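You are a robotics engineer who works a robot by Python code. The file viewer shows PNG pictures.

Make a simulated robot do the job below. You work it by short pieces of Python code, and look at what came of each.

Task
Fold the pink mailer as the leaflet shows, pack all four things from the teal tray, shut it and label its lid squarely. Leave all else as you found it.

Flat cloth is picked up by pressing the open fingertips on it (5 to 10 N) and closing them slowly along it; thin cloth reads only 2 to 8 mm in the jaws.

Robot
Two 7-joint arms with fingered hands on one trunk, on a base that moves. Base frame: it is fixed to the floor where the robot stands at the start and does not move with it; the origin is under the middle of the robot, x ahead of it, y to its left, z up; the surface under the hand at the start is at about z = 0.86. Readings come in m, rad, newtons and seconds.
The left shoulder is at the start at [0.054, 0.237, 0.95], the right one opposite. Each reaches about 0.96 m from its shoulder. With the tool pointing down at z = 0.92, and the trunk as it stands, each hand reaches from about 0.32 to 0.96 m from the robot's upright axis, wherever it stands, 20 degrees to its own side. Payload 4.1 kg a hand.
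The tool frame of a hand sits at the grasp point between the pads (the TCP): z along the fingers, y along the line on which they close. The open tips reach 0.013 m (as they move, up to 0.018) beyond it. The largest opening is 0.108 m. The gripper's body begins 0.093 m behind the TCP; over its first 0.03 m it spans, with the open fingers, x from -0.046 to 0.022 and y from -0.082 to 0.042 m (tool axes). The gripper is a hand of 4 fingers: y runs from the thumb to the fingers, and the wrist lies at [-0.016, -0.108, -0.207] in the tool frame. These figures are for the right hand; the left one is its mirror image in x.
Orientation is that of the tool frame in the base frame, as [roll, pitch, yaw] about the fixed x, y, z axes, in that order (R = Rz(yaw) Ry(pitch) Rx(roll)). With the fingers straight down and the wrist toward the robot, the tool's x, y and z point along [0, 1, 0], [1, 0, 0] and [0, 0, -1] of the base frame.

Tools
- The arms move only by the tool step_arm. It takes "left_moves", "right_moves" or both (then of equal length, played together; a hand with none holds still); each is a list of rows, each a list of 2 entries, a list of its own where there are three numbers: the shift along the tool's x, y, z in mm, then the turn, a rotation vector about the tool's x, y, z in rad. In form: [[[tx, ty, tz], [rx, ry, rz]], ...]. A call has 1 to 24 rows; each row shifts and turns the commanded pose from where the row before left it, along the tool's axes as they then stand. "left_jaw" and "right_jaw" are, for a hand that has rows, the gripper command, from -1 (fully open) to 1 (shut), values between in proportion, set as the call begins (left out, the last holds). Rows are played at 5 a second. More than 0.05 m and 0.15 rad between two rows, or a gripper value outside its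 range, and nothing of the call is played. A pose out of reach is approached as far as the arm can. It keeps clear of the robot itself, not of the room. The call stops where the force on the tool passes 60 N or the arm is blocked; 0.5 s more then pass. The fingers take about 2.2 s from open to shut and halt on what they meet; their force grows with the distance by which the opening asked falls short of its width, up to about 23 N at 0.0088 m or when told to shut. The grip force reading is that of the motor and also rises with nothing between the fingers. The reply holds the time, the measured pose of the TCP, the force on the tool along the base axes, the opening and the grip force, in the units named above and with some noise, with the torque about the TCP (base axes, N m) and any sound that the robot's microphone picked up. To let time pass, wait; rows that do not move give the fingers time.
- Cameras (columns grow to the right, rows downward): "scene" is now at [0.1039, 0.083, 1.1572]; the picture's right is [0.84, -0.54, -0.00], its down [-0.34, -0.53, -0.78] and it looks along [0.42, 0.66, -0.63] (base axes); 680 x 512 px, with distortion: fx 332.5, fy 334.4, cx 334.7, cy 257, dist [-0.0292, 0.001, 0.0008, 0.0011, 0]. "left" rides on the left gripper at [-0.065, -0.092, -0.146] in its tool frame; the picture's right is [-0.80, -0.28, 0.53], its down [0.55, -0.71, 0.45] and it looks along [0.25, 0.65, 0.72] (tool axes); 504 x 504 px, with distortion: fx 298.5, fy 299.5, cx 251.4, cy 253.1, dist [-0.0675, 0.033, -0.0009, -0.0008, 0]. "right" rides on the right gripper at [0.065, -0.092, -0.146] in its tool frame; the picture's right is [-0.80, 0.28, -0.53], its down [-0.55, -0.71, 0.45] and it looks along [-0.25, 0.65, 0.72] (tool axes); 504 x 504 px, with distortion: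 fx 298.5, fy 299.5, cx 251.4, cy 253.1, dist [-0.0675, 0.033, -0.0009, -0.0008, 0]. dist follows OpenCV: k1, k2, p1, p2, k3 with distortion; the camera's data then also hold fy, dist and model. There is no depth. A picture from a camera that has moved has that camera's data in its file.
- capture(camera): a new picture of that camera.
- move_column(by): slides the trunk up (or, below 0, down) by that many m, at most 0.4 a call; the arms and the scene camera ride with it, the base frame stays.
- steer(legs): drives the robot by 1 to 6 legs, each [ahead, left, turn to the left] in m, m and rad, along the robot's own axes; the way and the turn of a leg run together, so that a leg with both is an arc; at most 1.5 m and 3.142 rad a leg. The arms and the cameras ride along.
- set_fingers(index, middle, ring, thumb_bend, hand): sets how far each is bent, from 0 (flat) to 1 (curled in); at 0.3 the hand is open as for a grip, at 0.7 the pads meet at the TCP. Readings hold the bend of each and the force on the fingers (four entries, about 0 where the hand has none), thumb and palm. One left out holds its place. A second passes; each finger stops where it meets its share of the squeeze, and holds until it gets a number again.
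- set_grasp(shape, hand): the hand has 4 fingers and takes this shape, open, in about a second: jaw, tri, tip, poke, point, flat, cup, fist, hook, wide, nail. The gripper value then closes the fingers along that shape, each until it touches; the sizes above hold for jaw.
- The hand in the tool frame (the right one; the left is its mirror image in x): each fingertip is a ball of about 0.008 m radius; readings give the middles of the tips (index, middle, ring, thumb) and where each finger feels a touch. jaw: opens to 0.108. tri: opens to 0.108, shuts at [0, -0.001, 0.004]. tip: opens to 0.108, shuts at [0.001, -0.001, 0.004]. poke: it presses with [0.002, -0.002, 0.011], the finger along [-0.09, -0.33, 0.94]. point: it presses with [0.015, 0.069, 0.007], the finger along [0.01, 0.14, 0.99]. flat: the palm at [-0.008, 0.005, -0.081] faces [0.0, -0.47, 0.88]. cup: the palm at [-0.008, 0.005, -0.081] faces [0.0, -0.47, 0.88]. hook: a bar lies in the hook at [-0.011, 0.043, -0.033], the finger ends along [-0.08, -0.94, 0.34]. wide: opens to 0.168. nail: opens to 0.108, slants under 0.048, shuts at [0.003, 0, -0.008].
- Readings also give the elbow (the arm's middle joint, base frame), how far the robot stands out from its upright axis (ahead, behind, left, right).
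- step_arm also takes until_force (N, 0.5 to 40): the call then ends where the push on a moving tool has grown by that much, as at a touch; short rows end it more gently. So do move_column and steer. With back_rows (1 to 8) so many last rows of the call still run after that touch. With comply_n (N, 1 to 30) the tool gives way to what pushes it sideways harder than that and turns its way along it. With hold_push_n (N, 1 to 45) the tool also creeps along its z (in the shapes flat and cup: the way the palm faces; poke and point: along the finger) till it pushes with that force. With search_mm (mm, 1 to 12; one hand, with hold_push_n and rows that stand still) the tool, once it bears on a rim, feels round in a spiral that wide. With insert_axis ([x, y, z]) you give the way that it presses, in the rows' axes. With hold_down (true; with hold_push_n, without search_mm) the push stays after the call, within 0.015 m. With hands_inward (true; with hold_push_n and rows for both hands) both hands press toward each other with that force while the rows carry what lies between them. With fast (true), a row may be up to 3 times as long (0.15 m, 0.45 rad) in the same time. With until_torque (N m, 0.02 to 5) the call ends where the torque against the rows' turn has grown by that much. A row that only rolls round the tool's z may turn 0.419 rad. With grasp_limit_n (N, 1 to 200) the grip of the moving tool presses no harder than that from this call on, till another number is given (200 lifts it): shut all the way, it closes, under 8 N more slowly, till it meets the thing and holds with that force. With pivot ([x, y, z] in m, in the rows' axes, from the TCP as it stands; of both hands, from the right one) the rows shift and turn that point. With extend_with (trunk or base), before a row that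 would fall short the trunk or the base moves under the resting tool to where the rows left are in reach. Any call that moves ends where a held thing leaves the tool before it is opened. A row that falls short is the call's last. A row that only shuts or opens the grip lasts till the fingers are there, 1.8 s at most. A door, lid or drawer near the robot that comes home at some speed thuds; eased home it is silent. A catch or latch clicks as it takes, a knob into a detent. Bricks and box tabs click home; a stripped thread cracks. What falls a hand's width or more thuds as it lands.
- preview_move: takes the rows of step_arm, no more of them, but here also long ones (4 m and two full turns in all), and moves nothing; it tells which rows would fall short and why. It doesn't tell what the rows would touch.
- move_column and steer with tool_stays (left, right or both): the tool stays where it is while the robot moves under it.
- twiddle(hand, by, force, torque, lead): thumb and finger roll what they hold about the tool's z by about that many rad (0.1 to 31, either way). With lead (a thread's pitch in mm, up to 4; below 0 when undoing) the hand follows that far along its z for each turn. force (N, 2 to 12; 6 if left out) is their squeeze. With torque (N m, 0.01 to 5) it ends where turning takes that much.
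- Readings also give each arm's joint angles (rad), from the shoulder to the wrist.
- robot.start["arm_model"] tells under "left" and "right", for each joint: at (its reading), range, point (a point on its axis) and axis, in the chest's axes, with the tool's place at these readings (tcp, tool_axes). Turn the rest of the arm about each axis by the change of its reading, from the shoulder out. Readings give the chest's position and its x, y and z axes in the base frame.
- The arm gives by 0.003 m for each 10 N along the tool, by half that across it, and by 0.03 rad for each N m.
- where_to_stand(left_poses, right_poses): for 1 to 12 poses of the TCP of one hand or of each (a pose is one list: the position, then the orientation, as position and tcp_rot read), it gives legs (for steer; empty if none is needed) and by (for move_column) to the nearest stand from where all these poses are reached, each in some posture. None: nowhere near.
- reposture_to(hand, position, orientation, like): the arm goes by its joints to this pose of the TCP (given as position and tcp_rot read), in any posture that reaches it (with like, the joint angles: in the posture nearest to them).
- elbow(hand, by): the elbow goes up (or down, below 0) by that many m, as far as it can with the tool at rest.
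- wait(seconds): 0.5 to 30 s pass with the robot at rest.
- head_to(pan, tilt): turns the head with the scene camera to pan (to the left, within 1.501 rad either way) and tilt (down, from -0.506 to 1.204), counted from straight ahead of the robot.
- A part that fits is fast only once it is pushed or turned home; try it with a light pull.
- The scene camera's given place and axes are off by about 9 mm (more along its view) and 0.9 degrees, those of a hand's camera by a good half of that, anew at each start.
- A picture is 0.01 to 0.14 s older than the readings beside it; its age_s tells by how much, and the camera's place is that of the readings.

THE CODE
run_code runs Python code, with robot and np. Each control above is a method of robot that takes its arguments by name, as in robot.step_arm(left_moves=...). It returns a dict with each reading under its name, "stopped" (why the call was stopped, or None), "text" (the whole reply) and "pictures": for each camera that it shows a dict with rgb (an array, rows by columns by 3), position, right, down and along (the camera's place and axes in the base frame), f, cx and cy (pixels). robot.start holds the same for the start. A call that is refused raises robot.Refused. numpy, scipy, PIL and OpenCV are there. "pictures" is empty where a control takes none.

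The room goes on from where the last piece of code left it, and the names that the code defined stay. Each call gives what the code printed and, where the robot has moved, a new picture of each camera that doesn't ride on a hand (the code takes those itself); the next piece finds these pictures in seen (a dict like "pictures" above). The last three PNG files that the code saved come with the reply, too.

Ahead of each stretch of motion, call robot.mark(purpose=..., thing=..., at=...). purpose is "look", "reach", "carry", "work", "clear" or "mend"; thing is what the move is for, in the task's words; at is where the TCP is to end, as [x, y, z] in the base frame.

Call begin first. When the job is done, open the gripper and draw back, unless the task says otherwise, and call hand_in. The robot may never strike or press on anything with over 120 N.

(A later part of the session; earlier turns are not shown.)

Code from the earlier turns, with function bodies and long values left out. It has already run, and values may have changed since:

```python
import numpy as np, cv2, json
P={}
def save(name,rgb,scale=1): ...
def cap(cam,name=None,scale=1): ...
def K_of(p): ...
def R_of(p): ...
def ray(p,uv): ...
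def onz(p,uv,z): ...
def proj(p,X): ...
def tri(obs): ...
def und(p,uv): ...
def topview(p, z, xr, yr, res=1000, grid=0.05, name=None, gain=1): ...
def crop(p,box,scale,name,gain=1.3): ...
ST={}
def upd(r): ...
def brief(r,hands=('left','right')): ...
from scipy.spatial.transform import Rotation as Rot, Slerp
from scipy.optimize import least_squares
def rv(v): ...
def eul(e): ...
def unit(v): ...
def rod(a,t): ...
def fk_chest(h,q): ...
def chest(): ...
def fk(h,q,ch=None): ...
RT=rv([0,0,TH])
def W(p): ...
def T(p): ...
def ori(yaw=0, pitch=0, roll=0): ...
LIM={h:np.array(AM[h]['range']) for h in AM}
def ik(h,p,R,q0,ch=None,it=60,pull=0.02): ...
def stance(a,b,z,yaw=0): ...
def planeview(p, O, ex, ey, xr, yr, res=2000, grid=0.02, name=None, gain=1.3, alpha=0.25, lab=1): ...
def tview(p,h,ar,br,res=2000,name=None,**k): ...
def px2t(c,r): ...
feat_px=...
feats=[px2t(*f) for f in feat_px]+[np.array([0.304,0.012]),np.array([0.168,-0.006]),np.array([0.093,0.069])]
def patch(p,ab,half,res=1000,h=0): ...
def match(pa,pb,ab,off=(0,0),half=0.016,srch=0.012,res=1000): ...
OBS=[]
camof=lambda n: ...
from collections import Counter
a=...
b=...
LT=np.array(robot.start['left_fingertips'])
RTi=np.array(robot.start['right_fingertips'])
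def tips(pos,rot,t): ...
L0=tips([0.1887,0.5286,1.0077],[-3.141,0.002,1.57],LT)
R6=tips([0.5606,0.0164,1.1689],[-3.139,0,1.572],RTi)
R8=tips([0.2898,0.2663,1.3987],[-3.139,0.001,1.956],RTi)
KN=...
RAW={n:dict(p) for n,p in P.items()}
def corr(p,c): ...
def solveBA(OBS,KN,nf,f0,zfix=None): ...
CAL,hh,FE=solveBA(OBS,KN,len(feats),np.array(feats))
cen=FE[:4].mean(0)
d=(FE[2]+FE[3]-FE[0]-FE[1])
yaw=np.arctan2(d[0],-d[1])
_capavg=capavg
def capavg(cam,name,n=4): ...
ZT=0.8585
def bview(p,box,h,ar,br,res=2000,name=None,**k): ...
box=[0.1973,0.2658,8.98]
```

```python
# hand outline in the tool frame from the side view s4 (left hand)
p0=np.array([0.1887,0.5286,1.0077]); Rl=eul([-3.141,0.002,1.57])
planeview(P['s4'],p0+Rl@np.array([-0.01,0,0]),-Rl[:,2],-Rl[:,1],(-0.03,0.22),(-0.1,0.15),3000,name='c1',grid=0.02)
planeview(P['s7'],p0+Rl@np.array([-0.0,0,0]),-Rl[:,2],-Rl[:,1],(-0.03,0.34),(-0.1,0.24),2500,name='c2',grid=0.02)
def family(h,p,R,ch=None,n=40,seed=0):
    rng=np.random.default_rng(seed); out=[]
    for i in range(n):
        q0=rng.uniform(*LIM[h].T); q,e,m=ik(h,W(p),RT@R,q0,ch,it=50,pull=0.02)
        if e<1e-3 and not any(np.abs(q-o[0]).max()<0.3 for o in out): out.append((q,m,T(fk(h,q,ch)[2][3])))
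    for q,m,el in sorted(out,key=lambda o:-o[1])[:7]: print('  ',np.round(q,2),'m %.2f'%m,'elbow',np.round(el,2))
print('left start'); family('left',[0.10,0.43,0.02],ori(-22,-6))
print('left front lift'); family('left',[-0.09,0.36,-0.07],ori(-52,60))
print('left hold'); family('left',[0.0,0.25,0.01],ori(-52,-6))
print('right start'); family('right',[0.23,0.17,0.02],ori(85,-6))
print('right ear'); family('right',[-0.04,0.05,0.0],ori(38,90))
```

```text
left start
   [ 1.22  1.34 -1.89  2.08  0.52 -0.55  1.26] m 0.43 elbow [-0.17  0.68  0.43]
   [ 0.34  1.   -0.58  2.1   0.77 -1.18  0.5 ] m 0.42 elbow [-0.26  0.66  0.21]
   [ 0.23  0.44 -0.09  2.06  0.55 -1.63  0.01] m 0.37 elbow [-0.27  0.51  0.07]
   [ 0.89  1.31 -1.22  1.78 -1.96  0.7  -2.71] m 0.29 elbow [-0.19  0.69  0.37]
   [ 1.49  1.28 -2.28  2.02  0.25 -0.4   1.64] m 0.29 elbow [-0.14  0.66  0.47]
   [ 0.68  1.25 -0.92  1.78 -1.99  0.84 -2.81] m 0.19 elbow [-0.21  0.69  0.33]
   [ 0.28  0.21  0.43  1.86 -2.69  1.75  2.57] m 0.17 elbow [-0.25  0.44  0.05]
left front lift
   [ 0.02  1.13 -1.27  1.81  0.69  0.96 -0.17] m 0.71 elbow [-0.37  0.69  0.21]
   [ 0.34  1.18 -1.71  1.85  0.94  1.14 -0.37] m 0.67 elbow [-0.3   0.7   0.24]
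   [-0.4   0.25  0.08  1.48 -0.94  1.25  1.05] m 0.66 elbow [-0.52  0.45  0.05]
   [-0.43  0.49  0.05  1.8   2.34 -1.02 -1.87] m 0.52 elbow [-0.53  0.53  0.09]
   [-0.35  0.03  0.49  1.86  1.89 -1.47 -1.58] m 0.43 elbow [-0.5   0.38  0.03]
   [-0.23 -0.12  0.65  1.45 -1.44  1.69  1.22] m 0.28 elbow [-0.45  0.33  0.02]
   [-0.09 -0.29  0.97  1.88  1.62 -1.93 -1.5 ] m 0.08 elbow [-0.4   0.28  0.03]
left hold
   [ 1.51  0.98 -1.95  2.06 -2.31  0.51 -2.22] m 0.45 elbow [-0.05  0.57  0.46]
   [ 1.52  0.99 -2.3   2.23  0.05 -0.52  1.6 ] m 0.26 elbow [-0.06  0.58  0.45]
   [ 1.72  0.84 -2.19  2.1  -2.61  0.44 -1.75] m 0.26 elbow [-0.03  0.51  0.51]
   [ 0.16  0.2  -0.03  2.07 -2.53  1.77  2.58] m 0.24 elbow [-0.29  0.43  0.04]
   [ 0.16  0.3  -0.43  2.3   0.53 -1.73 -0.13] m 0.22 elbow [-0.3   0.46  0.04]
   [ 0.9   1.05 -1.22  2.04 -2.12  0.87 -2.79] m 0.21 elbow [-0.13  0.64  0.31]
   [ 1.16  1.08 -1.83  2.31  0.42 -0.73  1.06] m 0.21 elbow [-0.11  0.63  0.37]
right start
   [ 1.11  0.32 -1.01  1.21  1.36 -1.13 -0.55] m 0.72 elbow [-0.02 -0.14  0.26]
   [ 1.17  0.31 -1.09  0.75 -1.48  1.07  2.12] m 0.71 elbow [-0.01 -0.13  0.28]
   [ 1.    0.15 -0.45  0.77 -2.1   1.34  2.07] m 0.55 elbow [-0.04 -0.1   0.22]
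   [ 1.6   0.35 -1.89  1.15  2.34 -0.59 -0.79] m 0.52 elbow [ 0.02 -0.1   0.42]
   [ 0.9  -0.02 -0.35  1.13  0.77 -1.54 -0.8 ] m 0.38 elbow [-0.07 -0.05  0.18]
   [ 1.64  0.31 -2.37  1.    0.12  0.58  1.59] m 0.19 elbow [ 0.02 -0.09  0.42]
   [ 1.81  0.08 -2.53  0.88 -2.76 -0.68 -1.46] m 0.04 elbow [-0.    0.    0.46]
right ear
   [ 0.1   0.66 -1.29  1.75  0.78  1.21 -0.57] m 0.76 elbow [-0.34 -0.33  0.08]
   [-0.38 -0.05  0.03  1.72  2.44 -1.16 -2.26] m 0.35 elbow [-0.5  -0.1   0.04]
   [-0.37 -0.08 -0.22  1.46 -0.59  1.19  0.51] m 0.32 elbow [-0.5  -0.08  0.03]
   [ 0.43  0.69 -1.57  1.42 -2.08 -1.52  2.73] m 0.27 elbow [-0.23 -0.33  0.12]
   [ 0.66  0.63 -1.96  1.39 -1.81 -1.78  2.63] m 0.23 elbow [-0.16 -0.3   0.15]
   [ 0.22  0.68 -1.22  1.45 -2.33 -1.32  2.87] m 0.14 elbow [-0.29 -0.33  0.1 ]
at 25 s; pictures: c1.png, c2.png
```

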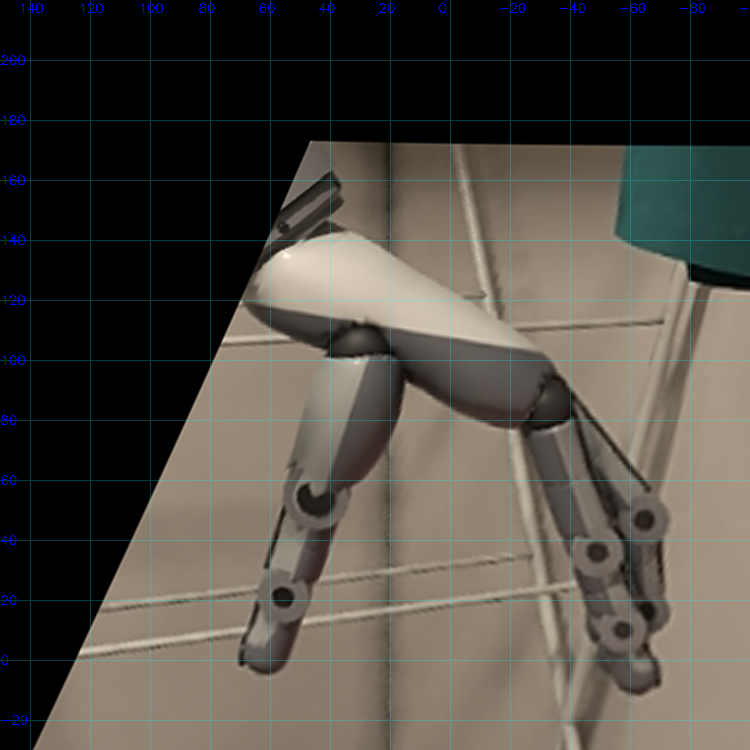

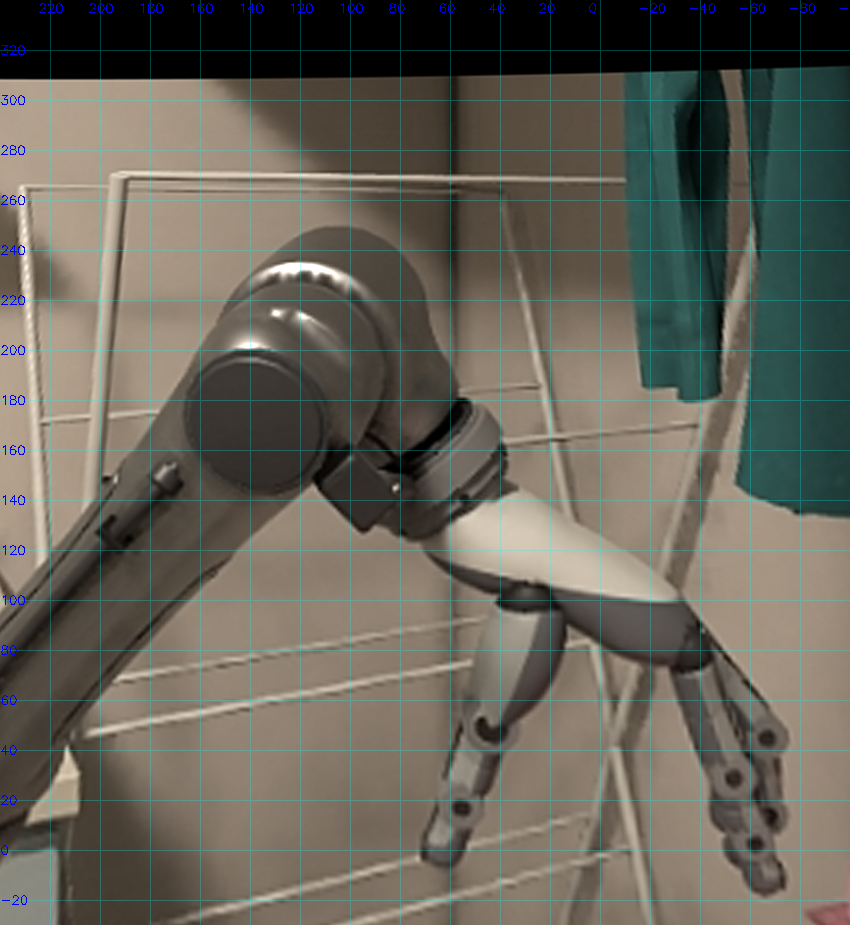

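```python
from scipy.interpolate import PchipInterpolator
from scipy.spatial.transform import RotationSpline
def meas(h): return T(ST[h+'_position']), RT.T@eul(ST[h+'_tcp_rot'])
CMD={h:meas(h) for h in('left','right')}
def sync(h=None):
    for k in([h] if h else CMD): CMD[k]=meas(k)
def Bx(box,p): return np.array([box[0],box[1],0])+rv([0,0,np.radians(box[2])])@np.array(p,float)
def Bi(box,p): return (np.array(p,float)-np.array([box[0],box[1],0]))@rv([0,0,np.radians(box[2])])
def BR(box): return rv([0,0,np.radians(box[2])])
def mir(h,v): v=np.array(v,float); return v*np.array([-1,1,1]) if h=='left' else v
MID=np.array([-0.0099,0.0615,0.0038]); THUMB=np.array([-0.0072,-0.0607,0.0016]); IDX=np.array([0.0090,0.0608,0.0037])
def at(h,pt,R,off): return np.array(pt,float)-R@mir(h,off), R    # pose that puts tool point 'off' at pt
def smooth(n): 
    t=np.arange(1,n+1)/n; return 0.5*t+0.5*(3*t*t-2*t**3) if n>3 else t
def path(start,wps,n=None,step=0.035,rstep=0.11):
    ws=[start]+list(wps); ps=np.array([w[0] for w in ws]); Rs=Rot.from_matrix([w[1] for w in ws])
    d=np.maximum(np.maximum(np.linalg.norm(np.diff(ps,axis=0),axis=1)/step,(Rs[:-1].inv()*Rs[1:]).magnitude()/rstep),1e-3)
    s=np.r_[0,np.cumsum(d)]
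    if n is None: n=max(2,int(np.ceil(s[-1]*1.05)))
    u=np.clip(smooth(n)*s[-1],0,s[-1]); f=PchipInterpolator(s,ps); g=Slerp(s,Rs)
    return [(f(x),g(x).as_matrix()) for x in u]
def rows_of(start,poses):
    p,R=start; out=[]
    for q,Q in poses:
        out.append([(R.T@(np.array(q)-p)*1000).round(3).tolist(),Rot.from_matrix(R.T@Q).as_rotvec().round(5).tolist()]); p,R=np.array(q),Q
    return out
def hand_pts(h,p,R,close=0.):
    # spheres (centre, radius, name) in the table frame; close 0..1
    c=close; seg=[]
    def mix(a,b): return (1-c)*np.array(a)+c*np.array(b)
    for x,nm,pip,dip,tip in((0.009,'index',mix((.049,-.036),(.032,-.034)),mix((.057,-.010),(.018,-.008)),mix((.061,.004),(.008,.004))),(-0.01,'middle',mix((.06,-.042),(.042,-.038)),mix((.063,-.012),(.02,-.010)),mix((.062,.004),(.008,.004))),(-0.028,'ring',mix((.065,-.046),(.044,-.040)),mix((.065,-.015),(.021,-.012)),mix((.062,0),(.008,0)))):
        ch=[(x,.034,-.086),(x,*pip),(x,*dip),(x,*tip)]
        for i in range(3): seg.append((ch[i],ch[i+1],0.0085,nm))
    ch=[(0.005,-.03,-.105),(0,*mix((-.045,-.053),(-.028,-.05))),(-.004,*mix((-.056,-.021),(-.02,-.018))),(-.007*(1-c),*mix((-.061,.002),(-.009,.003)))]
    for i,r in enumerate((.014,.010,.009)): seg.append((ch[i],ch[i+1],r,'thumb'))
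    for x in(0.008,-0.013,-0.033): seg.append(((x,-.048,-.128),(x,.025,-.09),.015,'palm'))
    seg.append(((-.016,-.058,-.142),(-.016,-.075,-.163),.03,'flange')); seg.append(((-.016,-.085,-.177),(-.016,-.108,-.207),.044,'wrist'))
    seg.append(((.065,-.094,-.149),(.066,-.097,-.152),.019,'cam')); seg.append(((.02,-.085,-.165),(.06,-.095,-.152),.008,'cam'))
    out=[]
    for a,b,r,nm in seg:
        a,b=np.array(a),np.array(b); k=max(2,int(np.linalg.norm(b-a)/0.008)+1)
        for t in np.linspace(0,1,k): out.append((p+R@mir(h,a+(b-a)*t),r,nm))
    return out
def arm_pts(h,q,ch=None):
    _,_,pts,ax=fk(h,q,ch); pts=T(pts); ax=ax@RT; out=[]
    side=pts[5]+ax[5]*np.dot(pts[4]-pts[5],ax[5])
    for a,b,r,nm in((pts[5],side,.042,'wrist2'),(side,pts[4],.04,'forearm'),(pts[4],pts[3],.055,'elbow'),(pts[3],pts[2],.055,'upper')):
        for t in np.linspace(0,1,8): out.append((a+(b-a)*t,r,nm))
    return out
def dbox(X,lo,hi):
    d=np.maximum(np.array(lo)-X,X-np.array(hi)); return np.linalg.norm(np.maximum(d,0),axis=1)+np.minimum(d.max(1),0)
def env(X):
    o={}
    o['table']=dbox(X,(-0.012,-1.1,-0.032),(0.64,0.508,0))
    o['shirt']=dbox(X,(0.142,0.238,0.183),(0.62,0.275,1.0))
    o['teal']=np.minimum(dbox(X,(0.135,0.39,0.32),(0.62,0.47,1.0)),dbox(X,(0.2,0.39,0.26),(0.62,0.47,1.0)))
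    Rl_=rv([0,0,np.radians(-3.3)])@rv([0,np.radians(29),0]); Y=(X-np.array([0.04,-0.135,0]))@Rl_
    o['leaflet']=np.minimum(dbox(Y,(0,-0.425,0),(0.006,0,0.305)),dbox(X,(0.04,-0.56,0),(0.235,-0.135,0.006)))
    o['wall']=0.64-X[:,0]
    c=T(ST['chest position']); o['body']=np.linalg.norm(X[:,:2]-c[:2],axis=1)-0.15
    return o
def sim(left=None,right=None,cl=(0,0),extra=None,verbose=True,ch=None,q0=None):
    S={'left':left,'right':right}; q={h:np.array((q0 or {}).get(h,ST[h+'_joint angles'])) for h in S}; n=max(len(v) for v in S.values() if v); best={}; mm={h:(9,0) for h in S}
    def note(k,d,i,nm):
        if k not in best or d<best[k][0]: best[k]=(d,i,nm)
    for i in range(n):
        A={}
        for j,h in enumerate(S):
            p,R=S[h][min(i,len(S[h])-1)] if S[h] else CMD[h]
            if S[h]:
                q[h],e,m=ik(h,W(p),RT@R,q[h],ch,it=12,pull=0.01)
                if e>0.002: m=-e
                if m<mm[h][0]: mm[h]=(m,i)
            pts=hand_pts(h,p,R,cl[j])+arm_pts(h,q[h],ch); X=np.array([a[0] for a in pts]); r=np.array([a[1] for a in pts]); nm=[a[2] for a in pts]; A[h]=(X,r,nm)
            if S[h]:
                E=env(X)
                if extra: E.update(extra(X,i))
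                for k,d in E.items():
                    d=d-r
                    if k=='body': d=np.where(np.array(nm)=='upper',9,d)
                    note(h[0]+':'+k,d.min(),i,nm[d.argmin()])
        D=np.linalg.norm(A['left'][0][:,None]-A['right'][0][None],axis=2)-A['left'][1][:,None]-A['right'][1][None]
        a,b=np.unravel_index(D.argmin(),D.shape); note('hands',D.min(),i,A['left'][2][a]+'/'+A['right'][2][b])
    if verbose:
        print('  n',n,'joint margin',{h:(round(v[0],2),v[1]) for h,v in mm.items() if S[h]},{h:np.round(q[h],2).tolist() for h in S if S[h]})
        print('  ',' | '.join('%s %.0f@%d %s'%(k,v[0]*1000,v[1],v[2]) for k,v in best.items() if v[0]<0.04))
    return q
def tb(r=None,hands=('left','right')):
    if r is not None:
        upd(r); known=('left_','right_','time','trunk','robot x','stands','chest','head','pictures')
        print('t',r.get('time'),'stopped',r.get('stopped'),[l for l in r['text'].split('\n') if l and not l.startswith(known)])
    for h in hands:
        p,R=meas(h); e=(p-CMD[h][0])*1000; er=np.degrees(Rot.from_matrix(R@CMD[h][1].T).as_rotvec())
        print('  ',h,np.round(p*1000,1),'err',np.round(e,1),np.round(er,1),'F',np.round(np.array(ST[h+'_force'])@RT,1),'M',np.round(np.array(ST[h+'_ft_torque'])@RT,2),'gap',ST[h+'_finger_gap'],'ff',ST[h+'_finger forces'],'q',np.round(ST[h+'_joint angles'],2).tolist())
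def go(left=None,right=None,quiet=False,**kw):
    S={h:v for h,v in(('left',left),('right',right)) if v}; n=max(len(v) for v in S.values())
    S={h:list(v)+[v[-1]]*(n-len(v)) for h,v in S.items()}
    k=int(np.ceil(n/24)); cuts=[round(n*i/k) for i in range(k+1)]
    for a,b in zip(cuts[:-1],cuts[1:]):
        r=robot.step_arm(**{h+'_moves':rows_of(CMD[h],S[h][a:b]) for h in S},**kw); upd(r)
        for h in S: CMD[h]=S[h][b-1]
        bad=r['stopped'] or 'out of reach' in r['text'] or 'short' in r['text']
        if bad or 'hold_push_n' in kw or 'comply_n' in kw:
            if not quiet: tb(r,tuple(S))
            for h in S: sync(h)
            if bad: return r
        elif not quiet and b==n: tb(r,tuple(S))
    return r
def preview(left=None,right=None):
    S={h:v for h,v in(('left',left),('right',right)) if v}; n=max(len(v) for v in S.values())
    S={h:list(v)+[v[-1]]*(n-len(v)) for h,v in S.items()}
    idx=np.unique(np.round(np.linspace(0,n-1,min(n,24))).astype(int))
    r=robot.preview_move(**{h+'_moves':rows_of(CMD[h],[S[h][i] for i in idx]) for h in S}); print(r['text'] if isinstance(r,dict) else r)
def mark(purpose,thing,p): robot.mark(purpose=purpose,thing=thing,at=np.round(W(p),4).tolist())
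box0=[0.1973,0.2658,8.98]; box1=[0.025,0.235,-52]
PL=np.array([-0.015,0.150,0.0105]); PR=np.array([0.03,-0.025,0.0105])
def dragposes(t,dz=0):
    b=np.array(box0)*(1-t)+np.array(box1)*t
    return at('left',Bx(b,PL)+[0,0,dz],ori(-20-58*t,-6),MID), at('right',Bx(b,PR)+[0,0,dz],ori(85-50*t,-6),MID)
l,r_=dragposes(0,0.02)
La=path(CMD['left'],[l]); Ra=path(CMD['right'],[(r_[0]+[-0.07,-0.03,0.2],ori(55,0)),(r_[0]+[-0.01,-0.005,0.05],r_[1]),r_])
q=sim(La,Ra)
ds=[dragposes(t) for t in np.linspace(0,1,12)]
q=sim([d[0] for d in ds],[d[1] for d in ds],q0={'left':[0.34,1.,-0.58,2.1,0.77,-1.18,0.5],'right':q['right']})
preview(La+[d[0] for d in ds],None); preview(None,Ra+[d[1] for d in ds])
qa=np.array(ST['left_joint angles']); qb,_,_=ik('left',W(CMD['left'][0]+[0,0,-0.06]),RT@CMD['left'][1],[0.6,1.15,-0.9,2.1,0.77,-1.0,0.7])
print(qb,[np.round(T(fk('left',qa+(qb-qa)*t)[0]),2).tolist() for t in np.linspace(0,1,7)])
```

```text
n 16 joint margin {'left': (np.float64(-0.17), 3), 'right': (np.float64(0.17), 0)} {'left': [-1.15, 2.57, 0.45, 1.83, -0.42, -0.16, 2.6], 'right': [1.28, 0.41, -1.3, 1.3, 1.57, -0.94, -0.43]}
   l:table 22@3 middle | r:table 22@15 middle | r:shirt -2@11 ring
  n 12 joint margin {'left': (np.float64(0.4), 0), 'right': (np.float64(0.27), 11)} {'left': [0.62, 1.04, -0.74, 1.88, 1.48, -1.14, -0.63], 'right': [0.9, 0.5, -1.45, 2.25, 0.4, -1.48, 1.27]}
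   l:table 2@2 middle | r:table 2@2 middle
left hand would fall short: row 2, 3, 4, 5, 7, 8, 9, 10, 11, 12, 13, 14, 15, 16 (row 2: joint 1, 2 at its end (1 is at the shoulder); short by 0.015 m and 0.017 rad; another posture of the arm reaches the last pose; with extend_with the robot looks for a place from which the rows are in reach)
left fingertips at the last pose, as now bent (base frame): [[0.23, 0.455, 0.87], [0.246, 0.465, 0.87], [0.261, 0.474, 0.874], [0.175, 0.564, 0.885]]
every row is in reach
right fingertips at the last pose, as now bent (base frame): [[0.183, 0.299, 0.87], [0.2, 0.29, 0.87], [0.215, 0.28, 0.874], [0.131, 0.189, 0.884]]
[ 0.52911224  1.2817783  -0.82832844  2.23273983  0.76238018 -0.96193403
  0.78424638] [[0.1, 0.42, 0.15], [0.11, 0.54, 0.2], [0.09, 0.62, 0.22], [0.07, 0.65, 0.2], [0.07, 0.62, 0.15], [0.09, 0.54, 0.11], [0.1, 0.42, 0.09]]
at 25 s; pictures: scene
```

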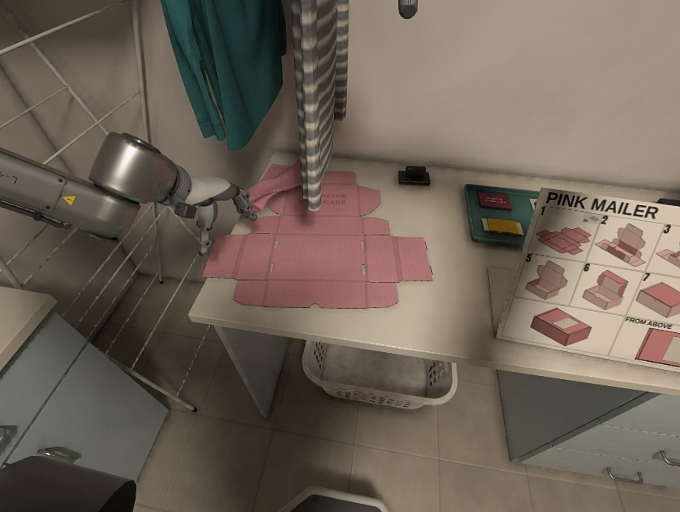

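```python
print('rack foot',T(onz(P['s8'],[(390/2,820/2),(322/2,565/2)],0.01)))
print('rack top',T(tri([(P['s7'],(467/2,86/2)),(P['s3'],(0,328/2))])[0]), 'bar', T(tri([(P['s7'],(400/2,97/2)),(P['s3'],(0,358/2))])[0]))
print('rack top ray',[np.round(T(P['s7']['position']+ray(P['s7'],(467/2,86/2))[0]*d),2).tolist() for d in(0.7,0.8,0.9,1.0,1.1)])
print('s8 top bar ray',[np.round(T(P['s8']['position']+ray(P['s8'],(0,107/2))[0]*d),2).tolist() for d in(0.8,0.9,1.0,1.1)])
l,r_=dragposes(0,0.065)
for seed in([0.34,1.,-0.58,2.1,0.77,-1.18,0.5],[0.6,1.15,-0.9,2.1,0.77,-1.0,0.7],[1.22,1.34,-1.89,2.08,0.52,-0.55,1.26],[0.2,0.8,-0.3,2.1,0.7,-1.4,0.3]):
    qb,e,m=ik('left',W(l[0]),RT@l[1],seed,pull=0); tr=[];dm={}
    for t in np.linspace(0,1,13):
        qq=qa+(qb-qa)*t; p,R,_,_=fk('left',qq); pts=hand_pts('left',T(p),RT.T@R)+arm_pts('left',qq); X=np.array([a[0] for a in pts]); rr=np.array([a[1] for a in pts])
        for k,d in env(X).items(): dm[k]=min(dm.get(k,9),round((d-rr).min(),3))
        dm['maxb']=max(dm.get('maxb',0),round((X[:,1]+rr).max(),3)); tr.append(T(p))
    print(np.round(qb,2),np.round(tr[6],2),dm)
```

```text
rack foot [[-0.00313806  0.78510827 -0.8485    ]
 [ 0.58806057  1.26628846 -0.8485    ]]
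rack top [-0.21726701 -0.16034432  0.36920635] bar [-0.20158278 -0.13932003  0.37436298]
rack top ray [[-0.02, 0.74, 0.43], [0.01, 0.84, 0.43], [0.03, 0.94, 0.43], [0.05, 1.03, 0.44], [0.07, 1.13, 0.44]]
s8 top bar ray [[0.15, 0.75, 0.45], [0.2, 0.83, 0.42], [0.26, 0.91, 0.4], [0.32, 0.99, 0.38]]
[ 0.41  1.05 -0.53  2.2   0.85 -1.31  0.59] [0.07 0.68 0.2 ] {'table': np.float64(0.067), 'shirt': np.float64(0.108), 'teal': np.float64(0.028), 'leaflet': np.float64(0.521), 'wall': np.float64(0.448), 'body': np.float64(0.131), 'maxb': np.float64(0.797)}
[ 0.6   1.26 -0.85  2.21  0.87 -1.07  0.78] [0.07 0.66 0.2 ] {'table': np.float64(0.067), 'shirt': np.float64(0.108), 'teal': np.float64(0.031), 'leaflet': np.float64(0.521), 'wall': np.float64(0.451), 'body': np.float64(0.131), 'maxb': np.float64(0.796)}
[ 1.38  1.42 -1.92  2.2   0.68 -0.63  1.22] [0.07 0.64 0.17] {'table': np.float64(0.067), 'shirt': np.float64(0.108), 'teal': np.float64(0.034), 'leaflet': np.float64(0.521), 'wall': np.float64(0.456), 'body': np.float64(0.131), 'maxb': np.float64(0.789)}
[ 0.32  0.79 -0.29  2.18  0.77 -1.55  0.4 ] [0.06 0.72 0.21] {'table': np.float64(0.065), 'shirt': np.float64(0.108), 'teal': np.float64(0.022), 'leaflet': np.float64(0.521), 'wall': np.float64(0.445), 'body': np.float64(0.13), 'maxb': np.float64(0.797)}
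at 25 s; pictures: none, as the robot has not moved
```

```python
def repost(h,pose,like):
    r=robot.reposture_to(hand=h,position=W(pose[0]).tolist(),orientation=Rot.from_matrix(RT@pose[1]).as_euler('xyz').tolist(),like=list(map(float,like)))
    upd(r); CMD[h]=pose; tb(r,(h,)); return r
l,r_=dragposes(0,0.065)
mark('reach','pink mailer',dragposes(0)[0][0])
r=repost('left',l,[0.6,1.26,-0.85,2.21,0.87,-1.07,0.78])
l,r_=dragposes(0,0.012)
La=path(CMD['left'],[l],n=19); Ra=path(CMD['right'],[(r_[0]+[-0.08,-0.06,0.19],ori(55,0)),(r_[0]+[-0.02,-0.02,0.05],r_[1]),r_],n=19)
q=sim(La,Ra)
```

```text
t 29.0 stopped None []
   left [ 98.6 423.8  86.2] err [0.  0.7 0.5] [-0.3  0.2  0. ] F [ 0.1 -0.1  0.5] M [ 0.04  0.   -0.02] gap 0.1081 ff [0.1, 0.0, 0.1, 0.0, 0.0, 0.0] q [0.58, 1.25, -0.83, 2.21, 0.87, -1.08, 0.77]
  n 19 joint margin {'left': (np.float64(0.31), 0), 'right': (np.float64(0.16), 0)} {'left': [0.53, 1.2, -0.89, 2.14, 0.76, -1.01, 0.77], 'right': [1.28, 0.4, -1.32, 1.29, 1.58, -0.92, -0.45]}
   l:table 14@18 middle | r:table 14@18 middle | r:shirt 25@15 palm
at 29 s; pictures: scene
```

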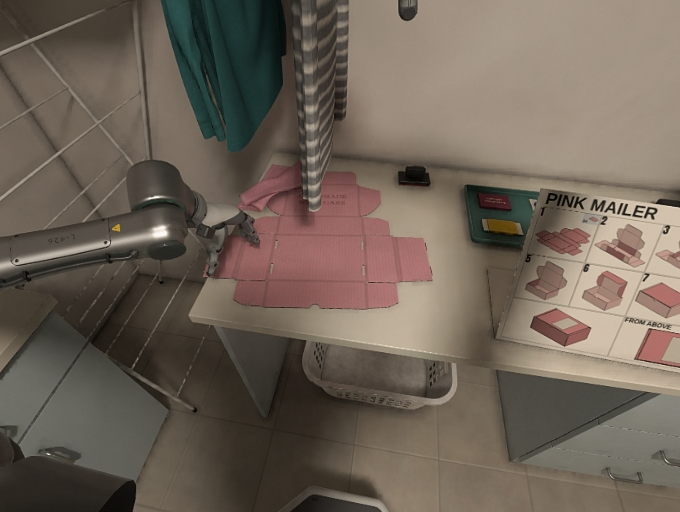

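```python
r=go(La,Ra)
capavg('left','l1'); capavg('right','r3')
def down(h,d,n): p,R=CMD[h]; return [(p+np.array([0,0,-d*(i+1)/n]),R) for i in range(n)]
def hold(h,n): return [CMD[h]]*n
r=go(down('left',0.018,9),down('right',0.018,9),until_force=3)
print(r['text'])
save('l1',P['l1']['rgb'],2); save('r3',P['r3']['rgb'],2)
```

```text
t 33.3 stopped None ["left joints allow a turn about the tool's z of: [3.665, -2.094]", "right joints allow a turn about the tool's z of: [2.793, -0.698]"]
   left [ 98.5 422.   34. ] err [-0.1 -1.1  1.3] [-0.3  0.2  0. ] F [-0.3 -0.4 -0.3] M [-0.01  0.    0.02] gap 0.1081 ff [0.0, 0.0, 0.0, 0.0, 0.0, 0.1] q [0.52, 1.18, -0.87, 2.14, 0.76, -1.03, 0.76]
   right [218.7 185.2  31.9] err [ 3.  -0.9 -0.8] [ 0.1  0.1 -0.2] F [1.  1.3 0.2] M [-0.03 -0.04  0.  ] gap 0.1079 ff [0.0, 0.0, 0.1, 0.0, 0.0, 0.1] q [1.25, 0.4, -1.28, 1.29, 1.54, -0.94, -0.44]
t 35.1 stopped stopped in row 7 (left hand): the force on the tool changed by as much as was asked; the commanded pose now lies on the row's line, as far along as the tool got ["left joints allow a turn about the tool's z of: [3.665, -2.094]", "right joints allow a turn about the tool's z of: [2.793, -0.524]", "stopped in row 7 (left hand): the force on the tool changed by as much as was asked; the commanded pose now lies on the row's line, as far along as the tool got"]
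   left [ 98.4 421.4  23.7] err [-0.2 -1.7  9. ] [-0.3 -0.1 -0. ] F [-0.9  0.2  1.7] M [-0.04 -0.06  0.02] gap 0.1072 ff [0.1, 1.3, 0.1, 0.1, 0.0, 0.0] q [0.5, 1.17, -0.88, 2.13, 0.74, -1.02, 0.76]
   right [216.5 184.6  23. ] err [ 0.8 -1.5  8.3] [ 0.3 -0.1 -0.2] F [ 0.  -0.2  0.8] M [ 0.04 -0.01 -0.02] gap 0.1077 ff [0.1, 0.7, 0.1, 0.0, 0.1, 0.0] q [1.24, 0.39, -1.28, 1.28, 1.54, -0.94, -0.45]
time: 35.1
left_position: [0.1837, 0.5287, 0.8822]
left_tcp_rot: [-3.04, 0.004, 1.605]
left_force: [-0.9, -0.1, 1.7]
left_ft_torque: [-0.01, -0.07, 0.02]
left_finger_gap: 0.1072
left_grasp_force: 0.0
left_shape: jaw
left_bend: [0.3, 0.3, 0.3, 0.3]
left_finger forces: [0.1, 1.3, 0.1, 0.1, 0.0, 0.0]
left_fingertips: [[-0.0081, 0.0606, 0.0039], [0.0102, 0.0609, 0.0041], [0.0284, 0.0621, 0.0], [0.0072, -0.061, 0.0016]]
left_touch: [-, [0.014, 0.0641, 0.0126], -, -]
left_joint angles: [0.503, 1.171, -0.878, 2.128, 0.735, -1.016, 0.757]
left_elbow: [-0.2274, 0.6508, 1.1362]
right_position: [0.3819, 0.3534, 0.8815]
right_tcp_rot: [-3.042, 0.002, -2.848]
right_force: [0.1, -0.2, 0.8]
right_ft_torque: [0.04, 0.01, -0.02]
right_finger_gap: 0.1077
right_grasp_force: 0.0
right_shape: jaw
right_bend: [0.3, 0.3, 0.3, 0.3]
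right_finger forces: [0.1, 0.7, 0.1, 0.0, 0.1, 0.0]
right_fingertips: [[0.0092, 0.061, 0.0035], [-0.0099, 0.0618, 0.0038], [-0.0278, 0.0621, -0.0002], [-0.0072, -0.0605, 0.0016]]
right_touch: [-, [-0.0131, 0.0644, 0.013], -, -]
right_joint angles: [1.237, 0.394, -1.279, 1.285, 1.536, -0.935, -0.454]
right_elbow: [0.3034, -0.0449, 1.1663]
left joints allow a turn about the tool's z of: [3.665, -2.094]
right joints allow a turn about the tool's z of: [2.793, -0.524]
trunk travel left (down, up): [-0.77, 0.17]
robot x, y, heading: [-0.2255, 0.0357, 0.383]
stands out: [0.741, 0.289, 0.647, 0.341]
chest position: [-0.2192, 0.042, 1.2618]
chest axes: [[0.9265, 0.3764, -0.0041], [-0.3764, 0.9265, -0.0015], [0.0032, 0.0029, 1.0]]
head pan, tilt: [0.15, 0.85]
stopped in row 7 (left hand): the force on the tool changed by as much as was asked; the commanded pose now lies on the row's line, as far along as the tool got
at 35 s; pictures: scene, l1.png, r3.png
```

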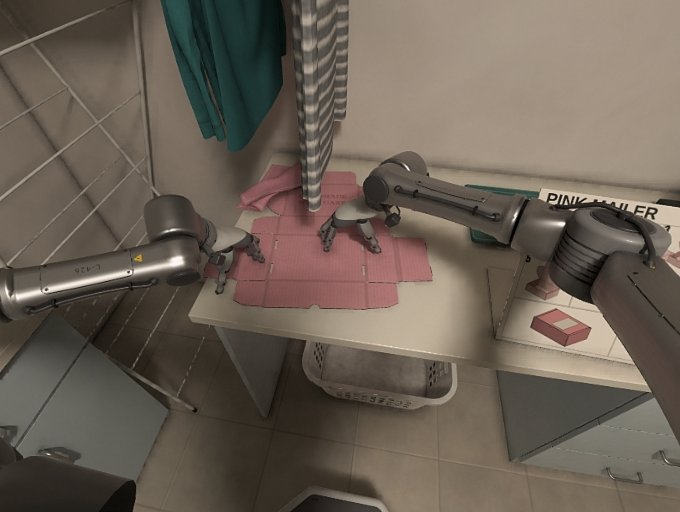

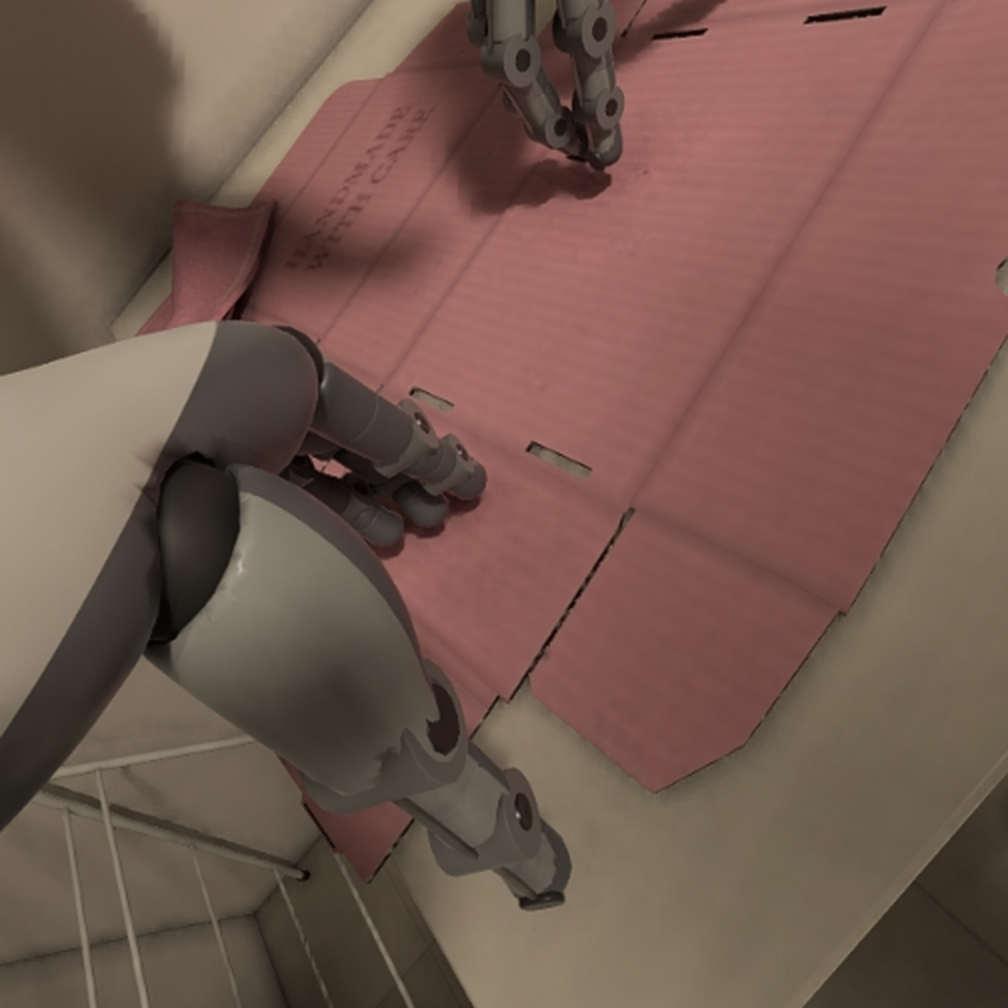

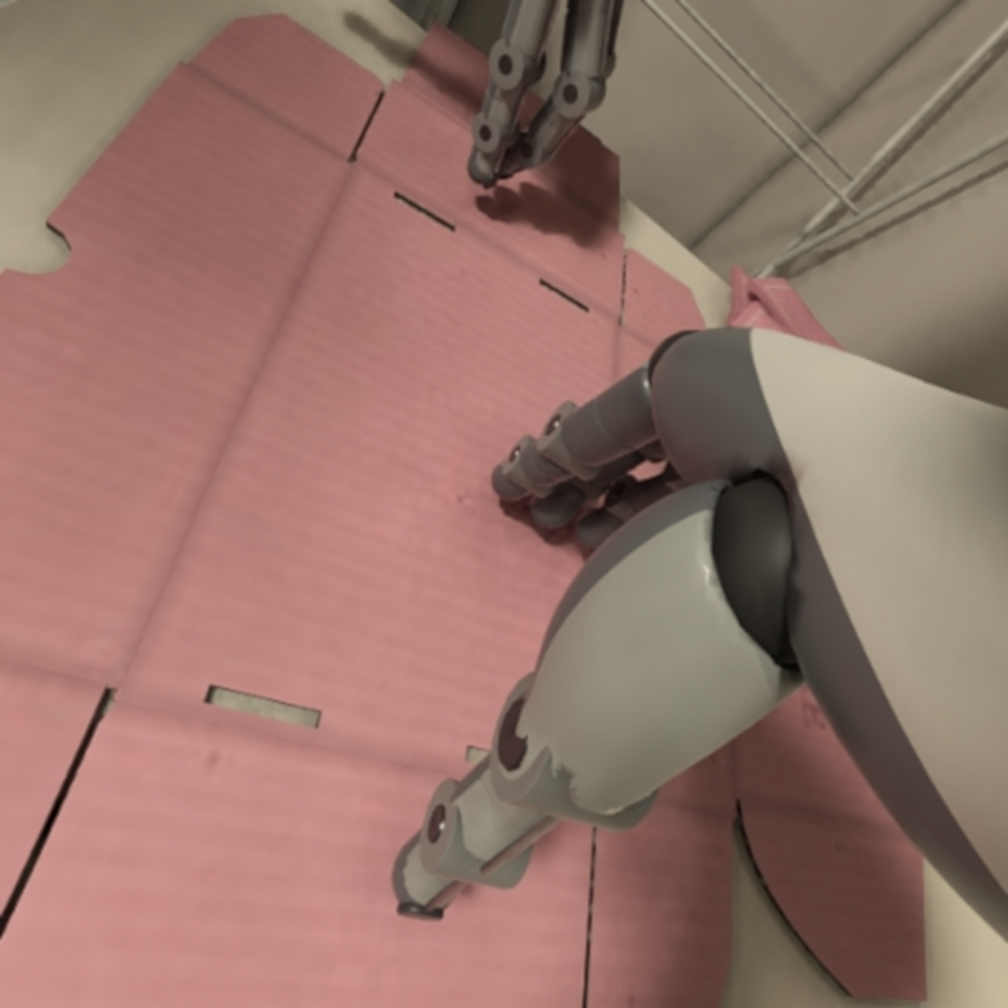

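```python
dz=0.861-ZT; ZT=0.861; OT=RT@np.array([0.270,0,0])+np.array([0,0,ZT]); sync()
def dragrel(ts):
    out={}
    for j,h in enumerate(('left','right')):
        z=CMD[h][0][2]; L=[]
        for t in ts:
            p,R=dragposes(t)[j]; p=p.copy(); p[2]=z; L.append((p,R))
        out[h]=L
    return out
mark('work','pink mailer',dragposes(1)[0][0])
d=dragrel([0,0,0,0,0.01,0.03,0.06,0.09,0.12,0.15,0.18])
r=go(d['left'],d['right'],hold_push_n=6)
print(r['left_touch'],r['right_touch'])
p=capavg('scene','s9'); 
a=tview(P['s8'],0.002,(-0.05,0.62),(-0.1,0.56),1000,grid=0.05); b=tview(p,0.002,(-0.05,0.62),(-0.1,0.56),1000,grid=0.05); save('t1',np.hstack([a,b]))
```

```text
t 37.8 stopped None ["left joints allow a turn about the tool's z of: [3.491, -2.269]", "right joints allow a turn about the tool's z of: [3.142, -1.222]"]
   left [100.6 432.9  21.1] err [ 1.4 -0.  -0.1] [ 0.2 -0.5  0.4] F [ 1.3 -0.1  5.2] M [-0.09 -0.29  0.04] gap 0.1055 ff [0.0, 4.6, 0.0, 0.0, 0.1, 0.0] q [0.53, 1.22, -0.9, 2.1, 0.87, -0.9, 0.53]
   right [172.7 179.2  20.2] err [ 1.6  1.6 -0.3] [ 0.3 -0.1 -0.1] F [2.3 1.7 5.2] M [ 0.32 -0.18 -0.12] gap 0.106 ff [0.1, 5.3, 0.0, 0.0, 0.0, 0.0] q [1.18, 0.5, -1.33, 1.57, 1.28, -0.88, -0.04]
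[None, [0.0089, 0.067, 0.0121], None, None] [None, [-0.0121, 0.0654, 0.0125], None, None]
at 38 s; pictures: scene, t1.png
```

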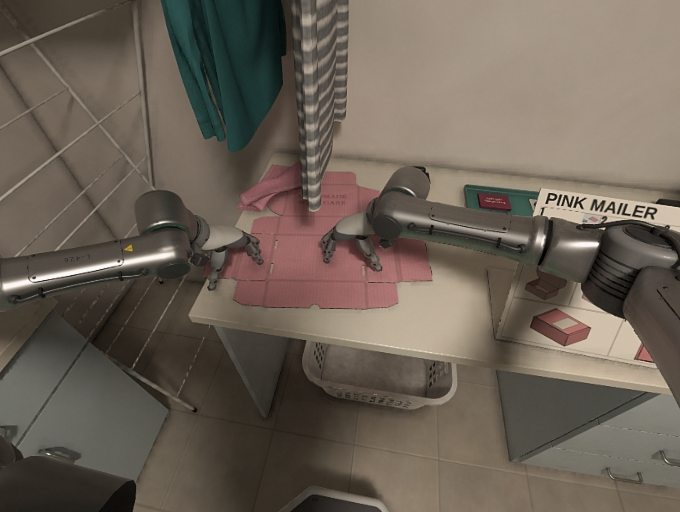

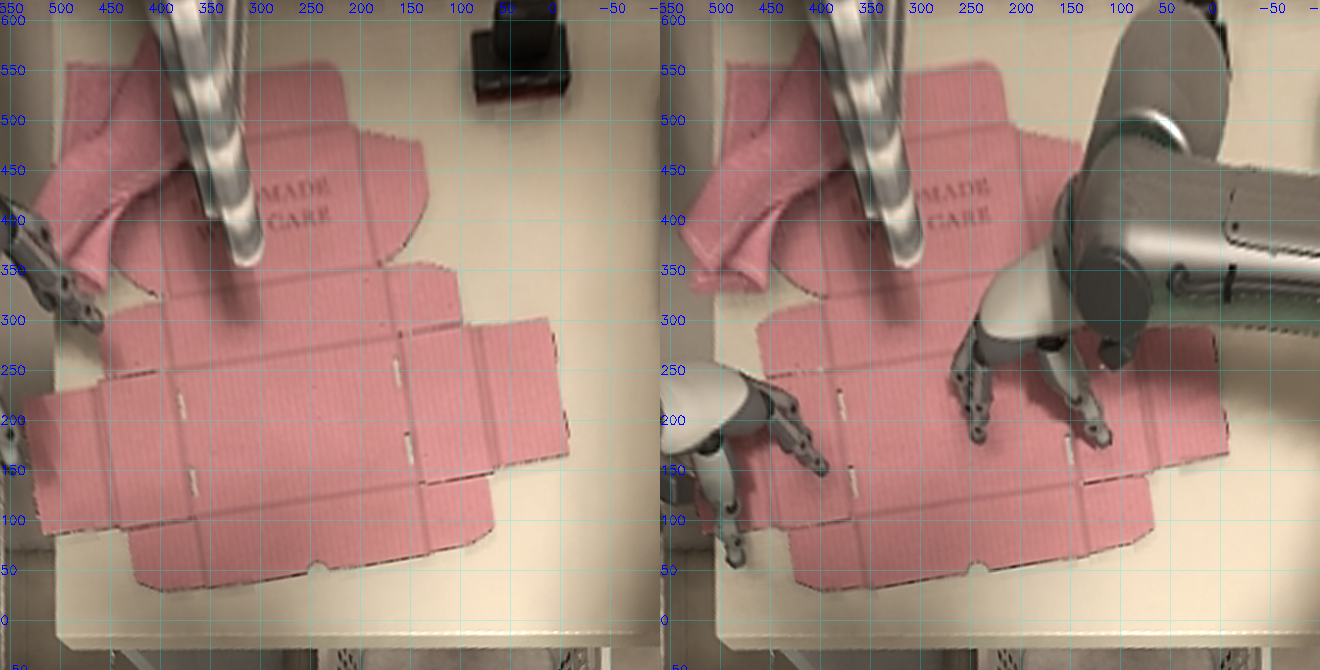

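```python
mark('mend','pink mailer',CMD['left'][0])
r=robot.set_grasp(shape='wide',hand='left'); upd(r)
r=robot.set_grasp(shape='wide',hand='right'); tb(r); sync()
print(ST['left_fingertips'],ST['right_fingertips'],ST['left_bend'])
WM=np.array(ST['right_fingertips'][1])
PL=np.array([-0.02,0.135,0.0105]); PR=np.array([0.03,-0.02,0.0105])
def dragposes(t,dz=0):
    b=np.array(box0)*(1-t)+np.array(box1)*t
    return at('left',Bx(b,PL)+[0,0,dz],ori(-28-52*t,-3),WM), at('right',Bx(b,PR)+[0,0,dz],ori(80-45*t,-3),WM)
l,r_=dragposes(0,0.003)
La=path(CMD['left'],[l],n=4); Ra=path(CMD['right'],[r_],n=4)
print(l[0],r_[0])
for h,(p,R) in(('left',l),('right',r_)): print(np.round([(p+R@np.array(t))*1000 for t in ST[h+'_fingertips']]))
capavg('left','l2',1); capavg('right','r4',1); save('c1',np.hstack([P['l2']['rgb'],P['r4']['rgb']]),1.5)
```

```text
t 39.6 stopped None []
   left [ 99.7 433.8  18.8] err [-0.8  0.9 -2.3] [-0.1  0.7 -0.4] F [ 0.2 -0.6 -0.1] M [-0.02  0.01  0.  ] gap 0.1683 ff [0.0, 0.0, 0.0, 0.0, 0.0, 0.0] q [0.53, 1.23, -0.91, 2.09, 0.88, -0.9, 0.51]
   right [171.3 178.   18. ] err [-1.3 -1.2 -2.2] [-0.7  0.2  0.2] F [-0.5 -0.4 -0.4] M [-0.01 -0.02 -0.02] gap 0.1635 ff [0.0, 0.0, 0.0, 0.1, 0.1, 0.0] q [1.18, 0.5, -1.34, 1.57, 1.28, -0.89, -0.04]
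[[-0.0095, 0.0908, -0.0192], [0.0104, 0.0924, -0.0193], [0.0283, 0.092, -0.022], [0.0109, -0.09, -0.016]] [[0.0094, 0.0911, -0.018], [-0.01, 0.0915, -0.0164], [-0.0277, 0.0913, -0.0225], [-0.0101, -0.0893, -0.016]] [0.12, 0.14, 0.1, 0.0]
[0.07034149 0.43049475 0.00191122] [0.20418993 0.16163263 0.00191122]
[[147. 379.  16.]
 [158. 396.  16.]
 [166. 412.  19.]
 [ -3. 482.  23.]]
[[211. 254.  15.]
 [230. 251.  14.]
 [248. 248.  20.]
 [199.  73.  23.]]
at 40 s; pictures: scene, c1.png
```

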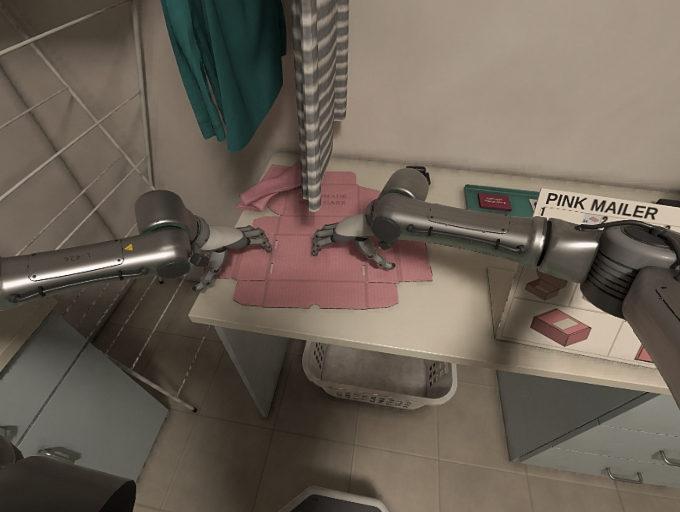

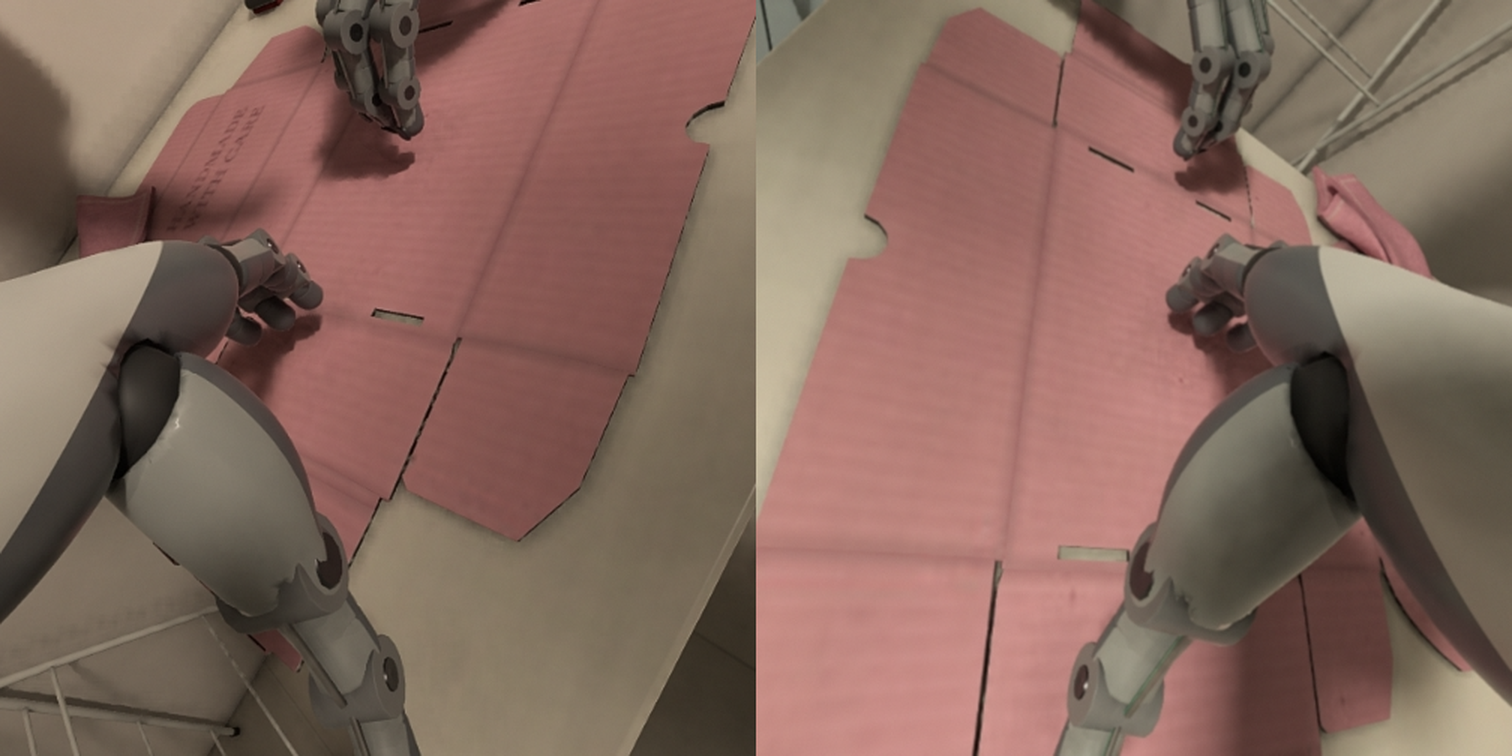

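```python
mark('work','pink mailer',dragposes(1)[0][0])
l,r_=dragposes(0,-0.001); l=(l[0]+[0,0,-0.003],l[1])
r=go(path(CMD['left'],[(l[0]+[0,0,0.008],l[1]),l],n=5),path(CMD['right'],[(r_[0]+[0,0,0.008],r_[1]),r_],n=5))
print(r.get('left_touch'),r.get('right_touch'))
d=dragrel([0,0,0,0,0.01,0.03,0.06,0.09,0.12,0.15,0.18])
r=go(d['left'],d['right'],hold_push_n=5)
print(r['left_touch'],r['right_touch'],r['left_fingertips'],r['right_fingertips'])
p=capavg('scene','s9'); 
a=tview(P['s8'],0.002,(-0.05,0.62),(-0.1,0.56),1000,grid=0.05); b=tview(p,0.002,(-0.05,0.62),(-0.1,0.56),1000,grid=0.05); save('t1',np.hstack([a,b]))
```

```text
t 42.0 stopped None ["left joints allow a turn about the tool's z of: [3.665, -1.396]", "right joints allow a turn about the tool's z of: [2.967, -0.873]"]
   left [ 67.8 431.8  -5.6] err [-2.5  1.3 -0.5] [ 0.  -0.3  0.2] F [0.2 0.1 3.3] M [-0.08 -0.25  0.06] gap 0.1683 ff [0.0, 2.7, 0.0, 0.0, 0.0, 0.0] q [0.38, 1.22, -0.87, 2.15, 0.68, -0.84, 0.63]
   right [203.7 160.8  -3.5] err [-0.4 -0.8 -1.4] [ 0.2 -0.   0.1] F [0.1 0.4 0.1] M [0.02 0.   0.01] gap 0.1668 ff [0.0, 0.1, 0.0, 0.0, 0.1, 0.0] q [1.15, 0.48, -1.29, 1.42, 1.43, -0.84, -0.33]
[None, [0.0115, 0.097, -0.012], None, None] None
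t 44.9 stopped None ["left joints allow a turn about the tool's z of: [3.491, -2.443]", "right joints allow a turn about the tool's z of: [2.269, -1.571]"]
   left [ 71.5 443.8  -5.7] err [-0.1 -0.1 -0.6] [-0.3 -0.8  0.2] F [ 2.  -0.7  5.3] M [-0.25 -0.43  0.17] gap 0.1682 ff [0.1, 5.3, 0.0, 0.0, 0.0, 0.0] q [0.44, 1.28, -0.92, 2.11, 0.86, -0.71, 0.39]
   right [157.2 153.5  -6.6] err [-0.2 -1.1 -4.5] [ 1.1 -0.4 -0.3] F [1.7 0.2 5. ] M [ 0.47 -0.2  -0.12] gap 0.1671 ff [0.0, 5.5, 0.1, 0.0, 0.1, 0.0] q [1.06, 0.57, -1.31, 1.66, 1.13, -0.81, 0.06]
[None, [0.0112, 0.097, -0.0114], None, None] [None, [-0.0119, 0.0974, -0.0116], None, None] [[-0.008, 0.0913, -0.0204], [0.0103, 0.0933, -0.0193], [0.0283, 0.092, -0.022], [0.0109, -0.09, -0.016]] [[0.0084, 0.0916, -0.0194], [-0.01, 0.0929, -0.0185], [-0.0281, 0.0919, -0.0229], [-0.0101, -0.0893, -0.016]]
at 45 s; pictures: scene, t1.png
```

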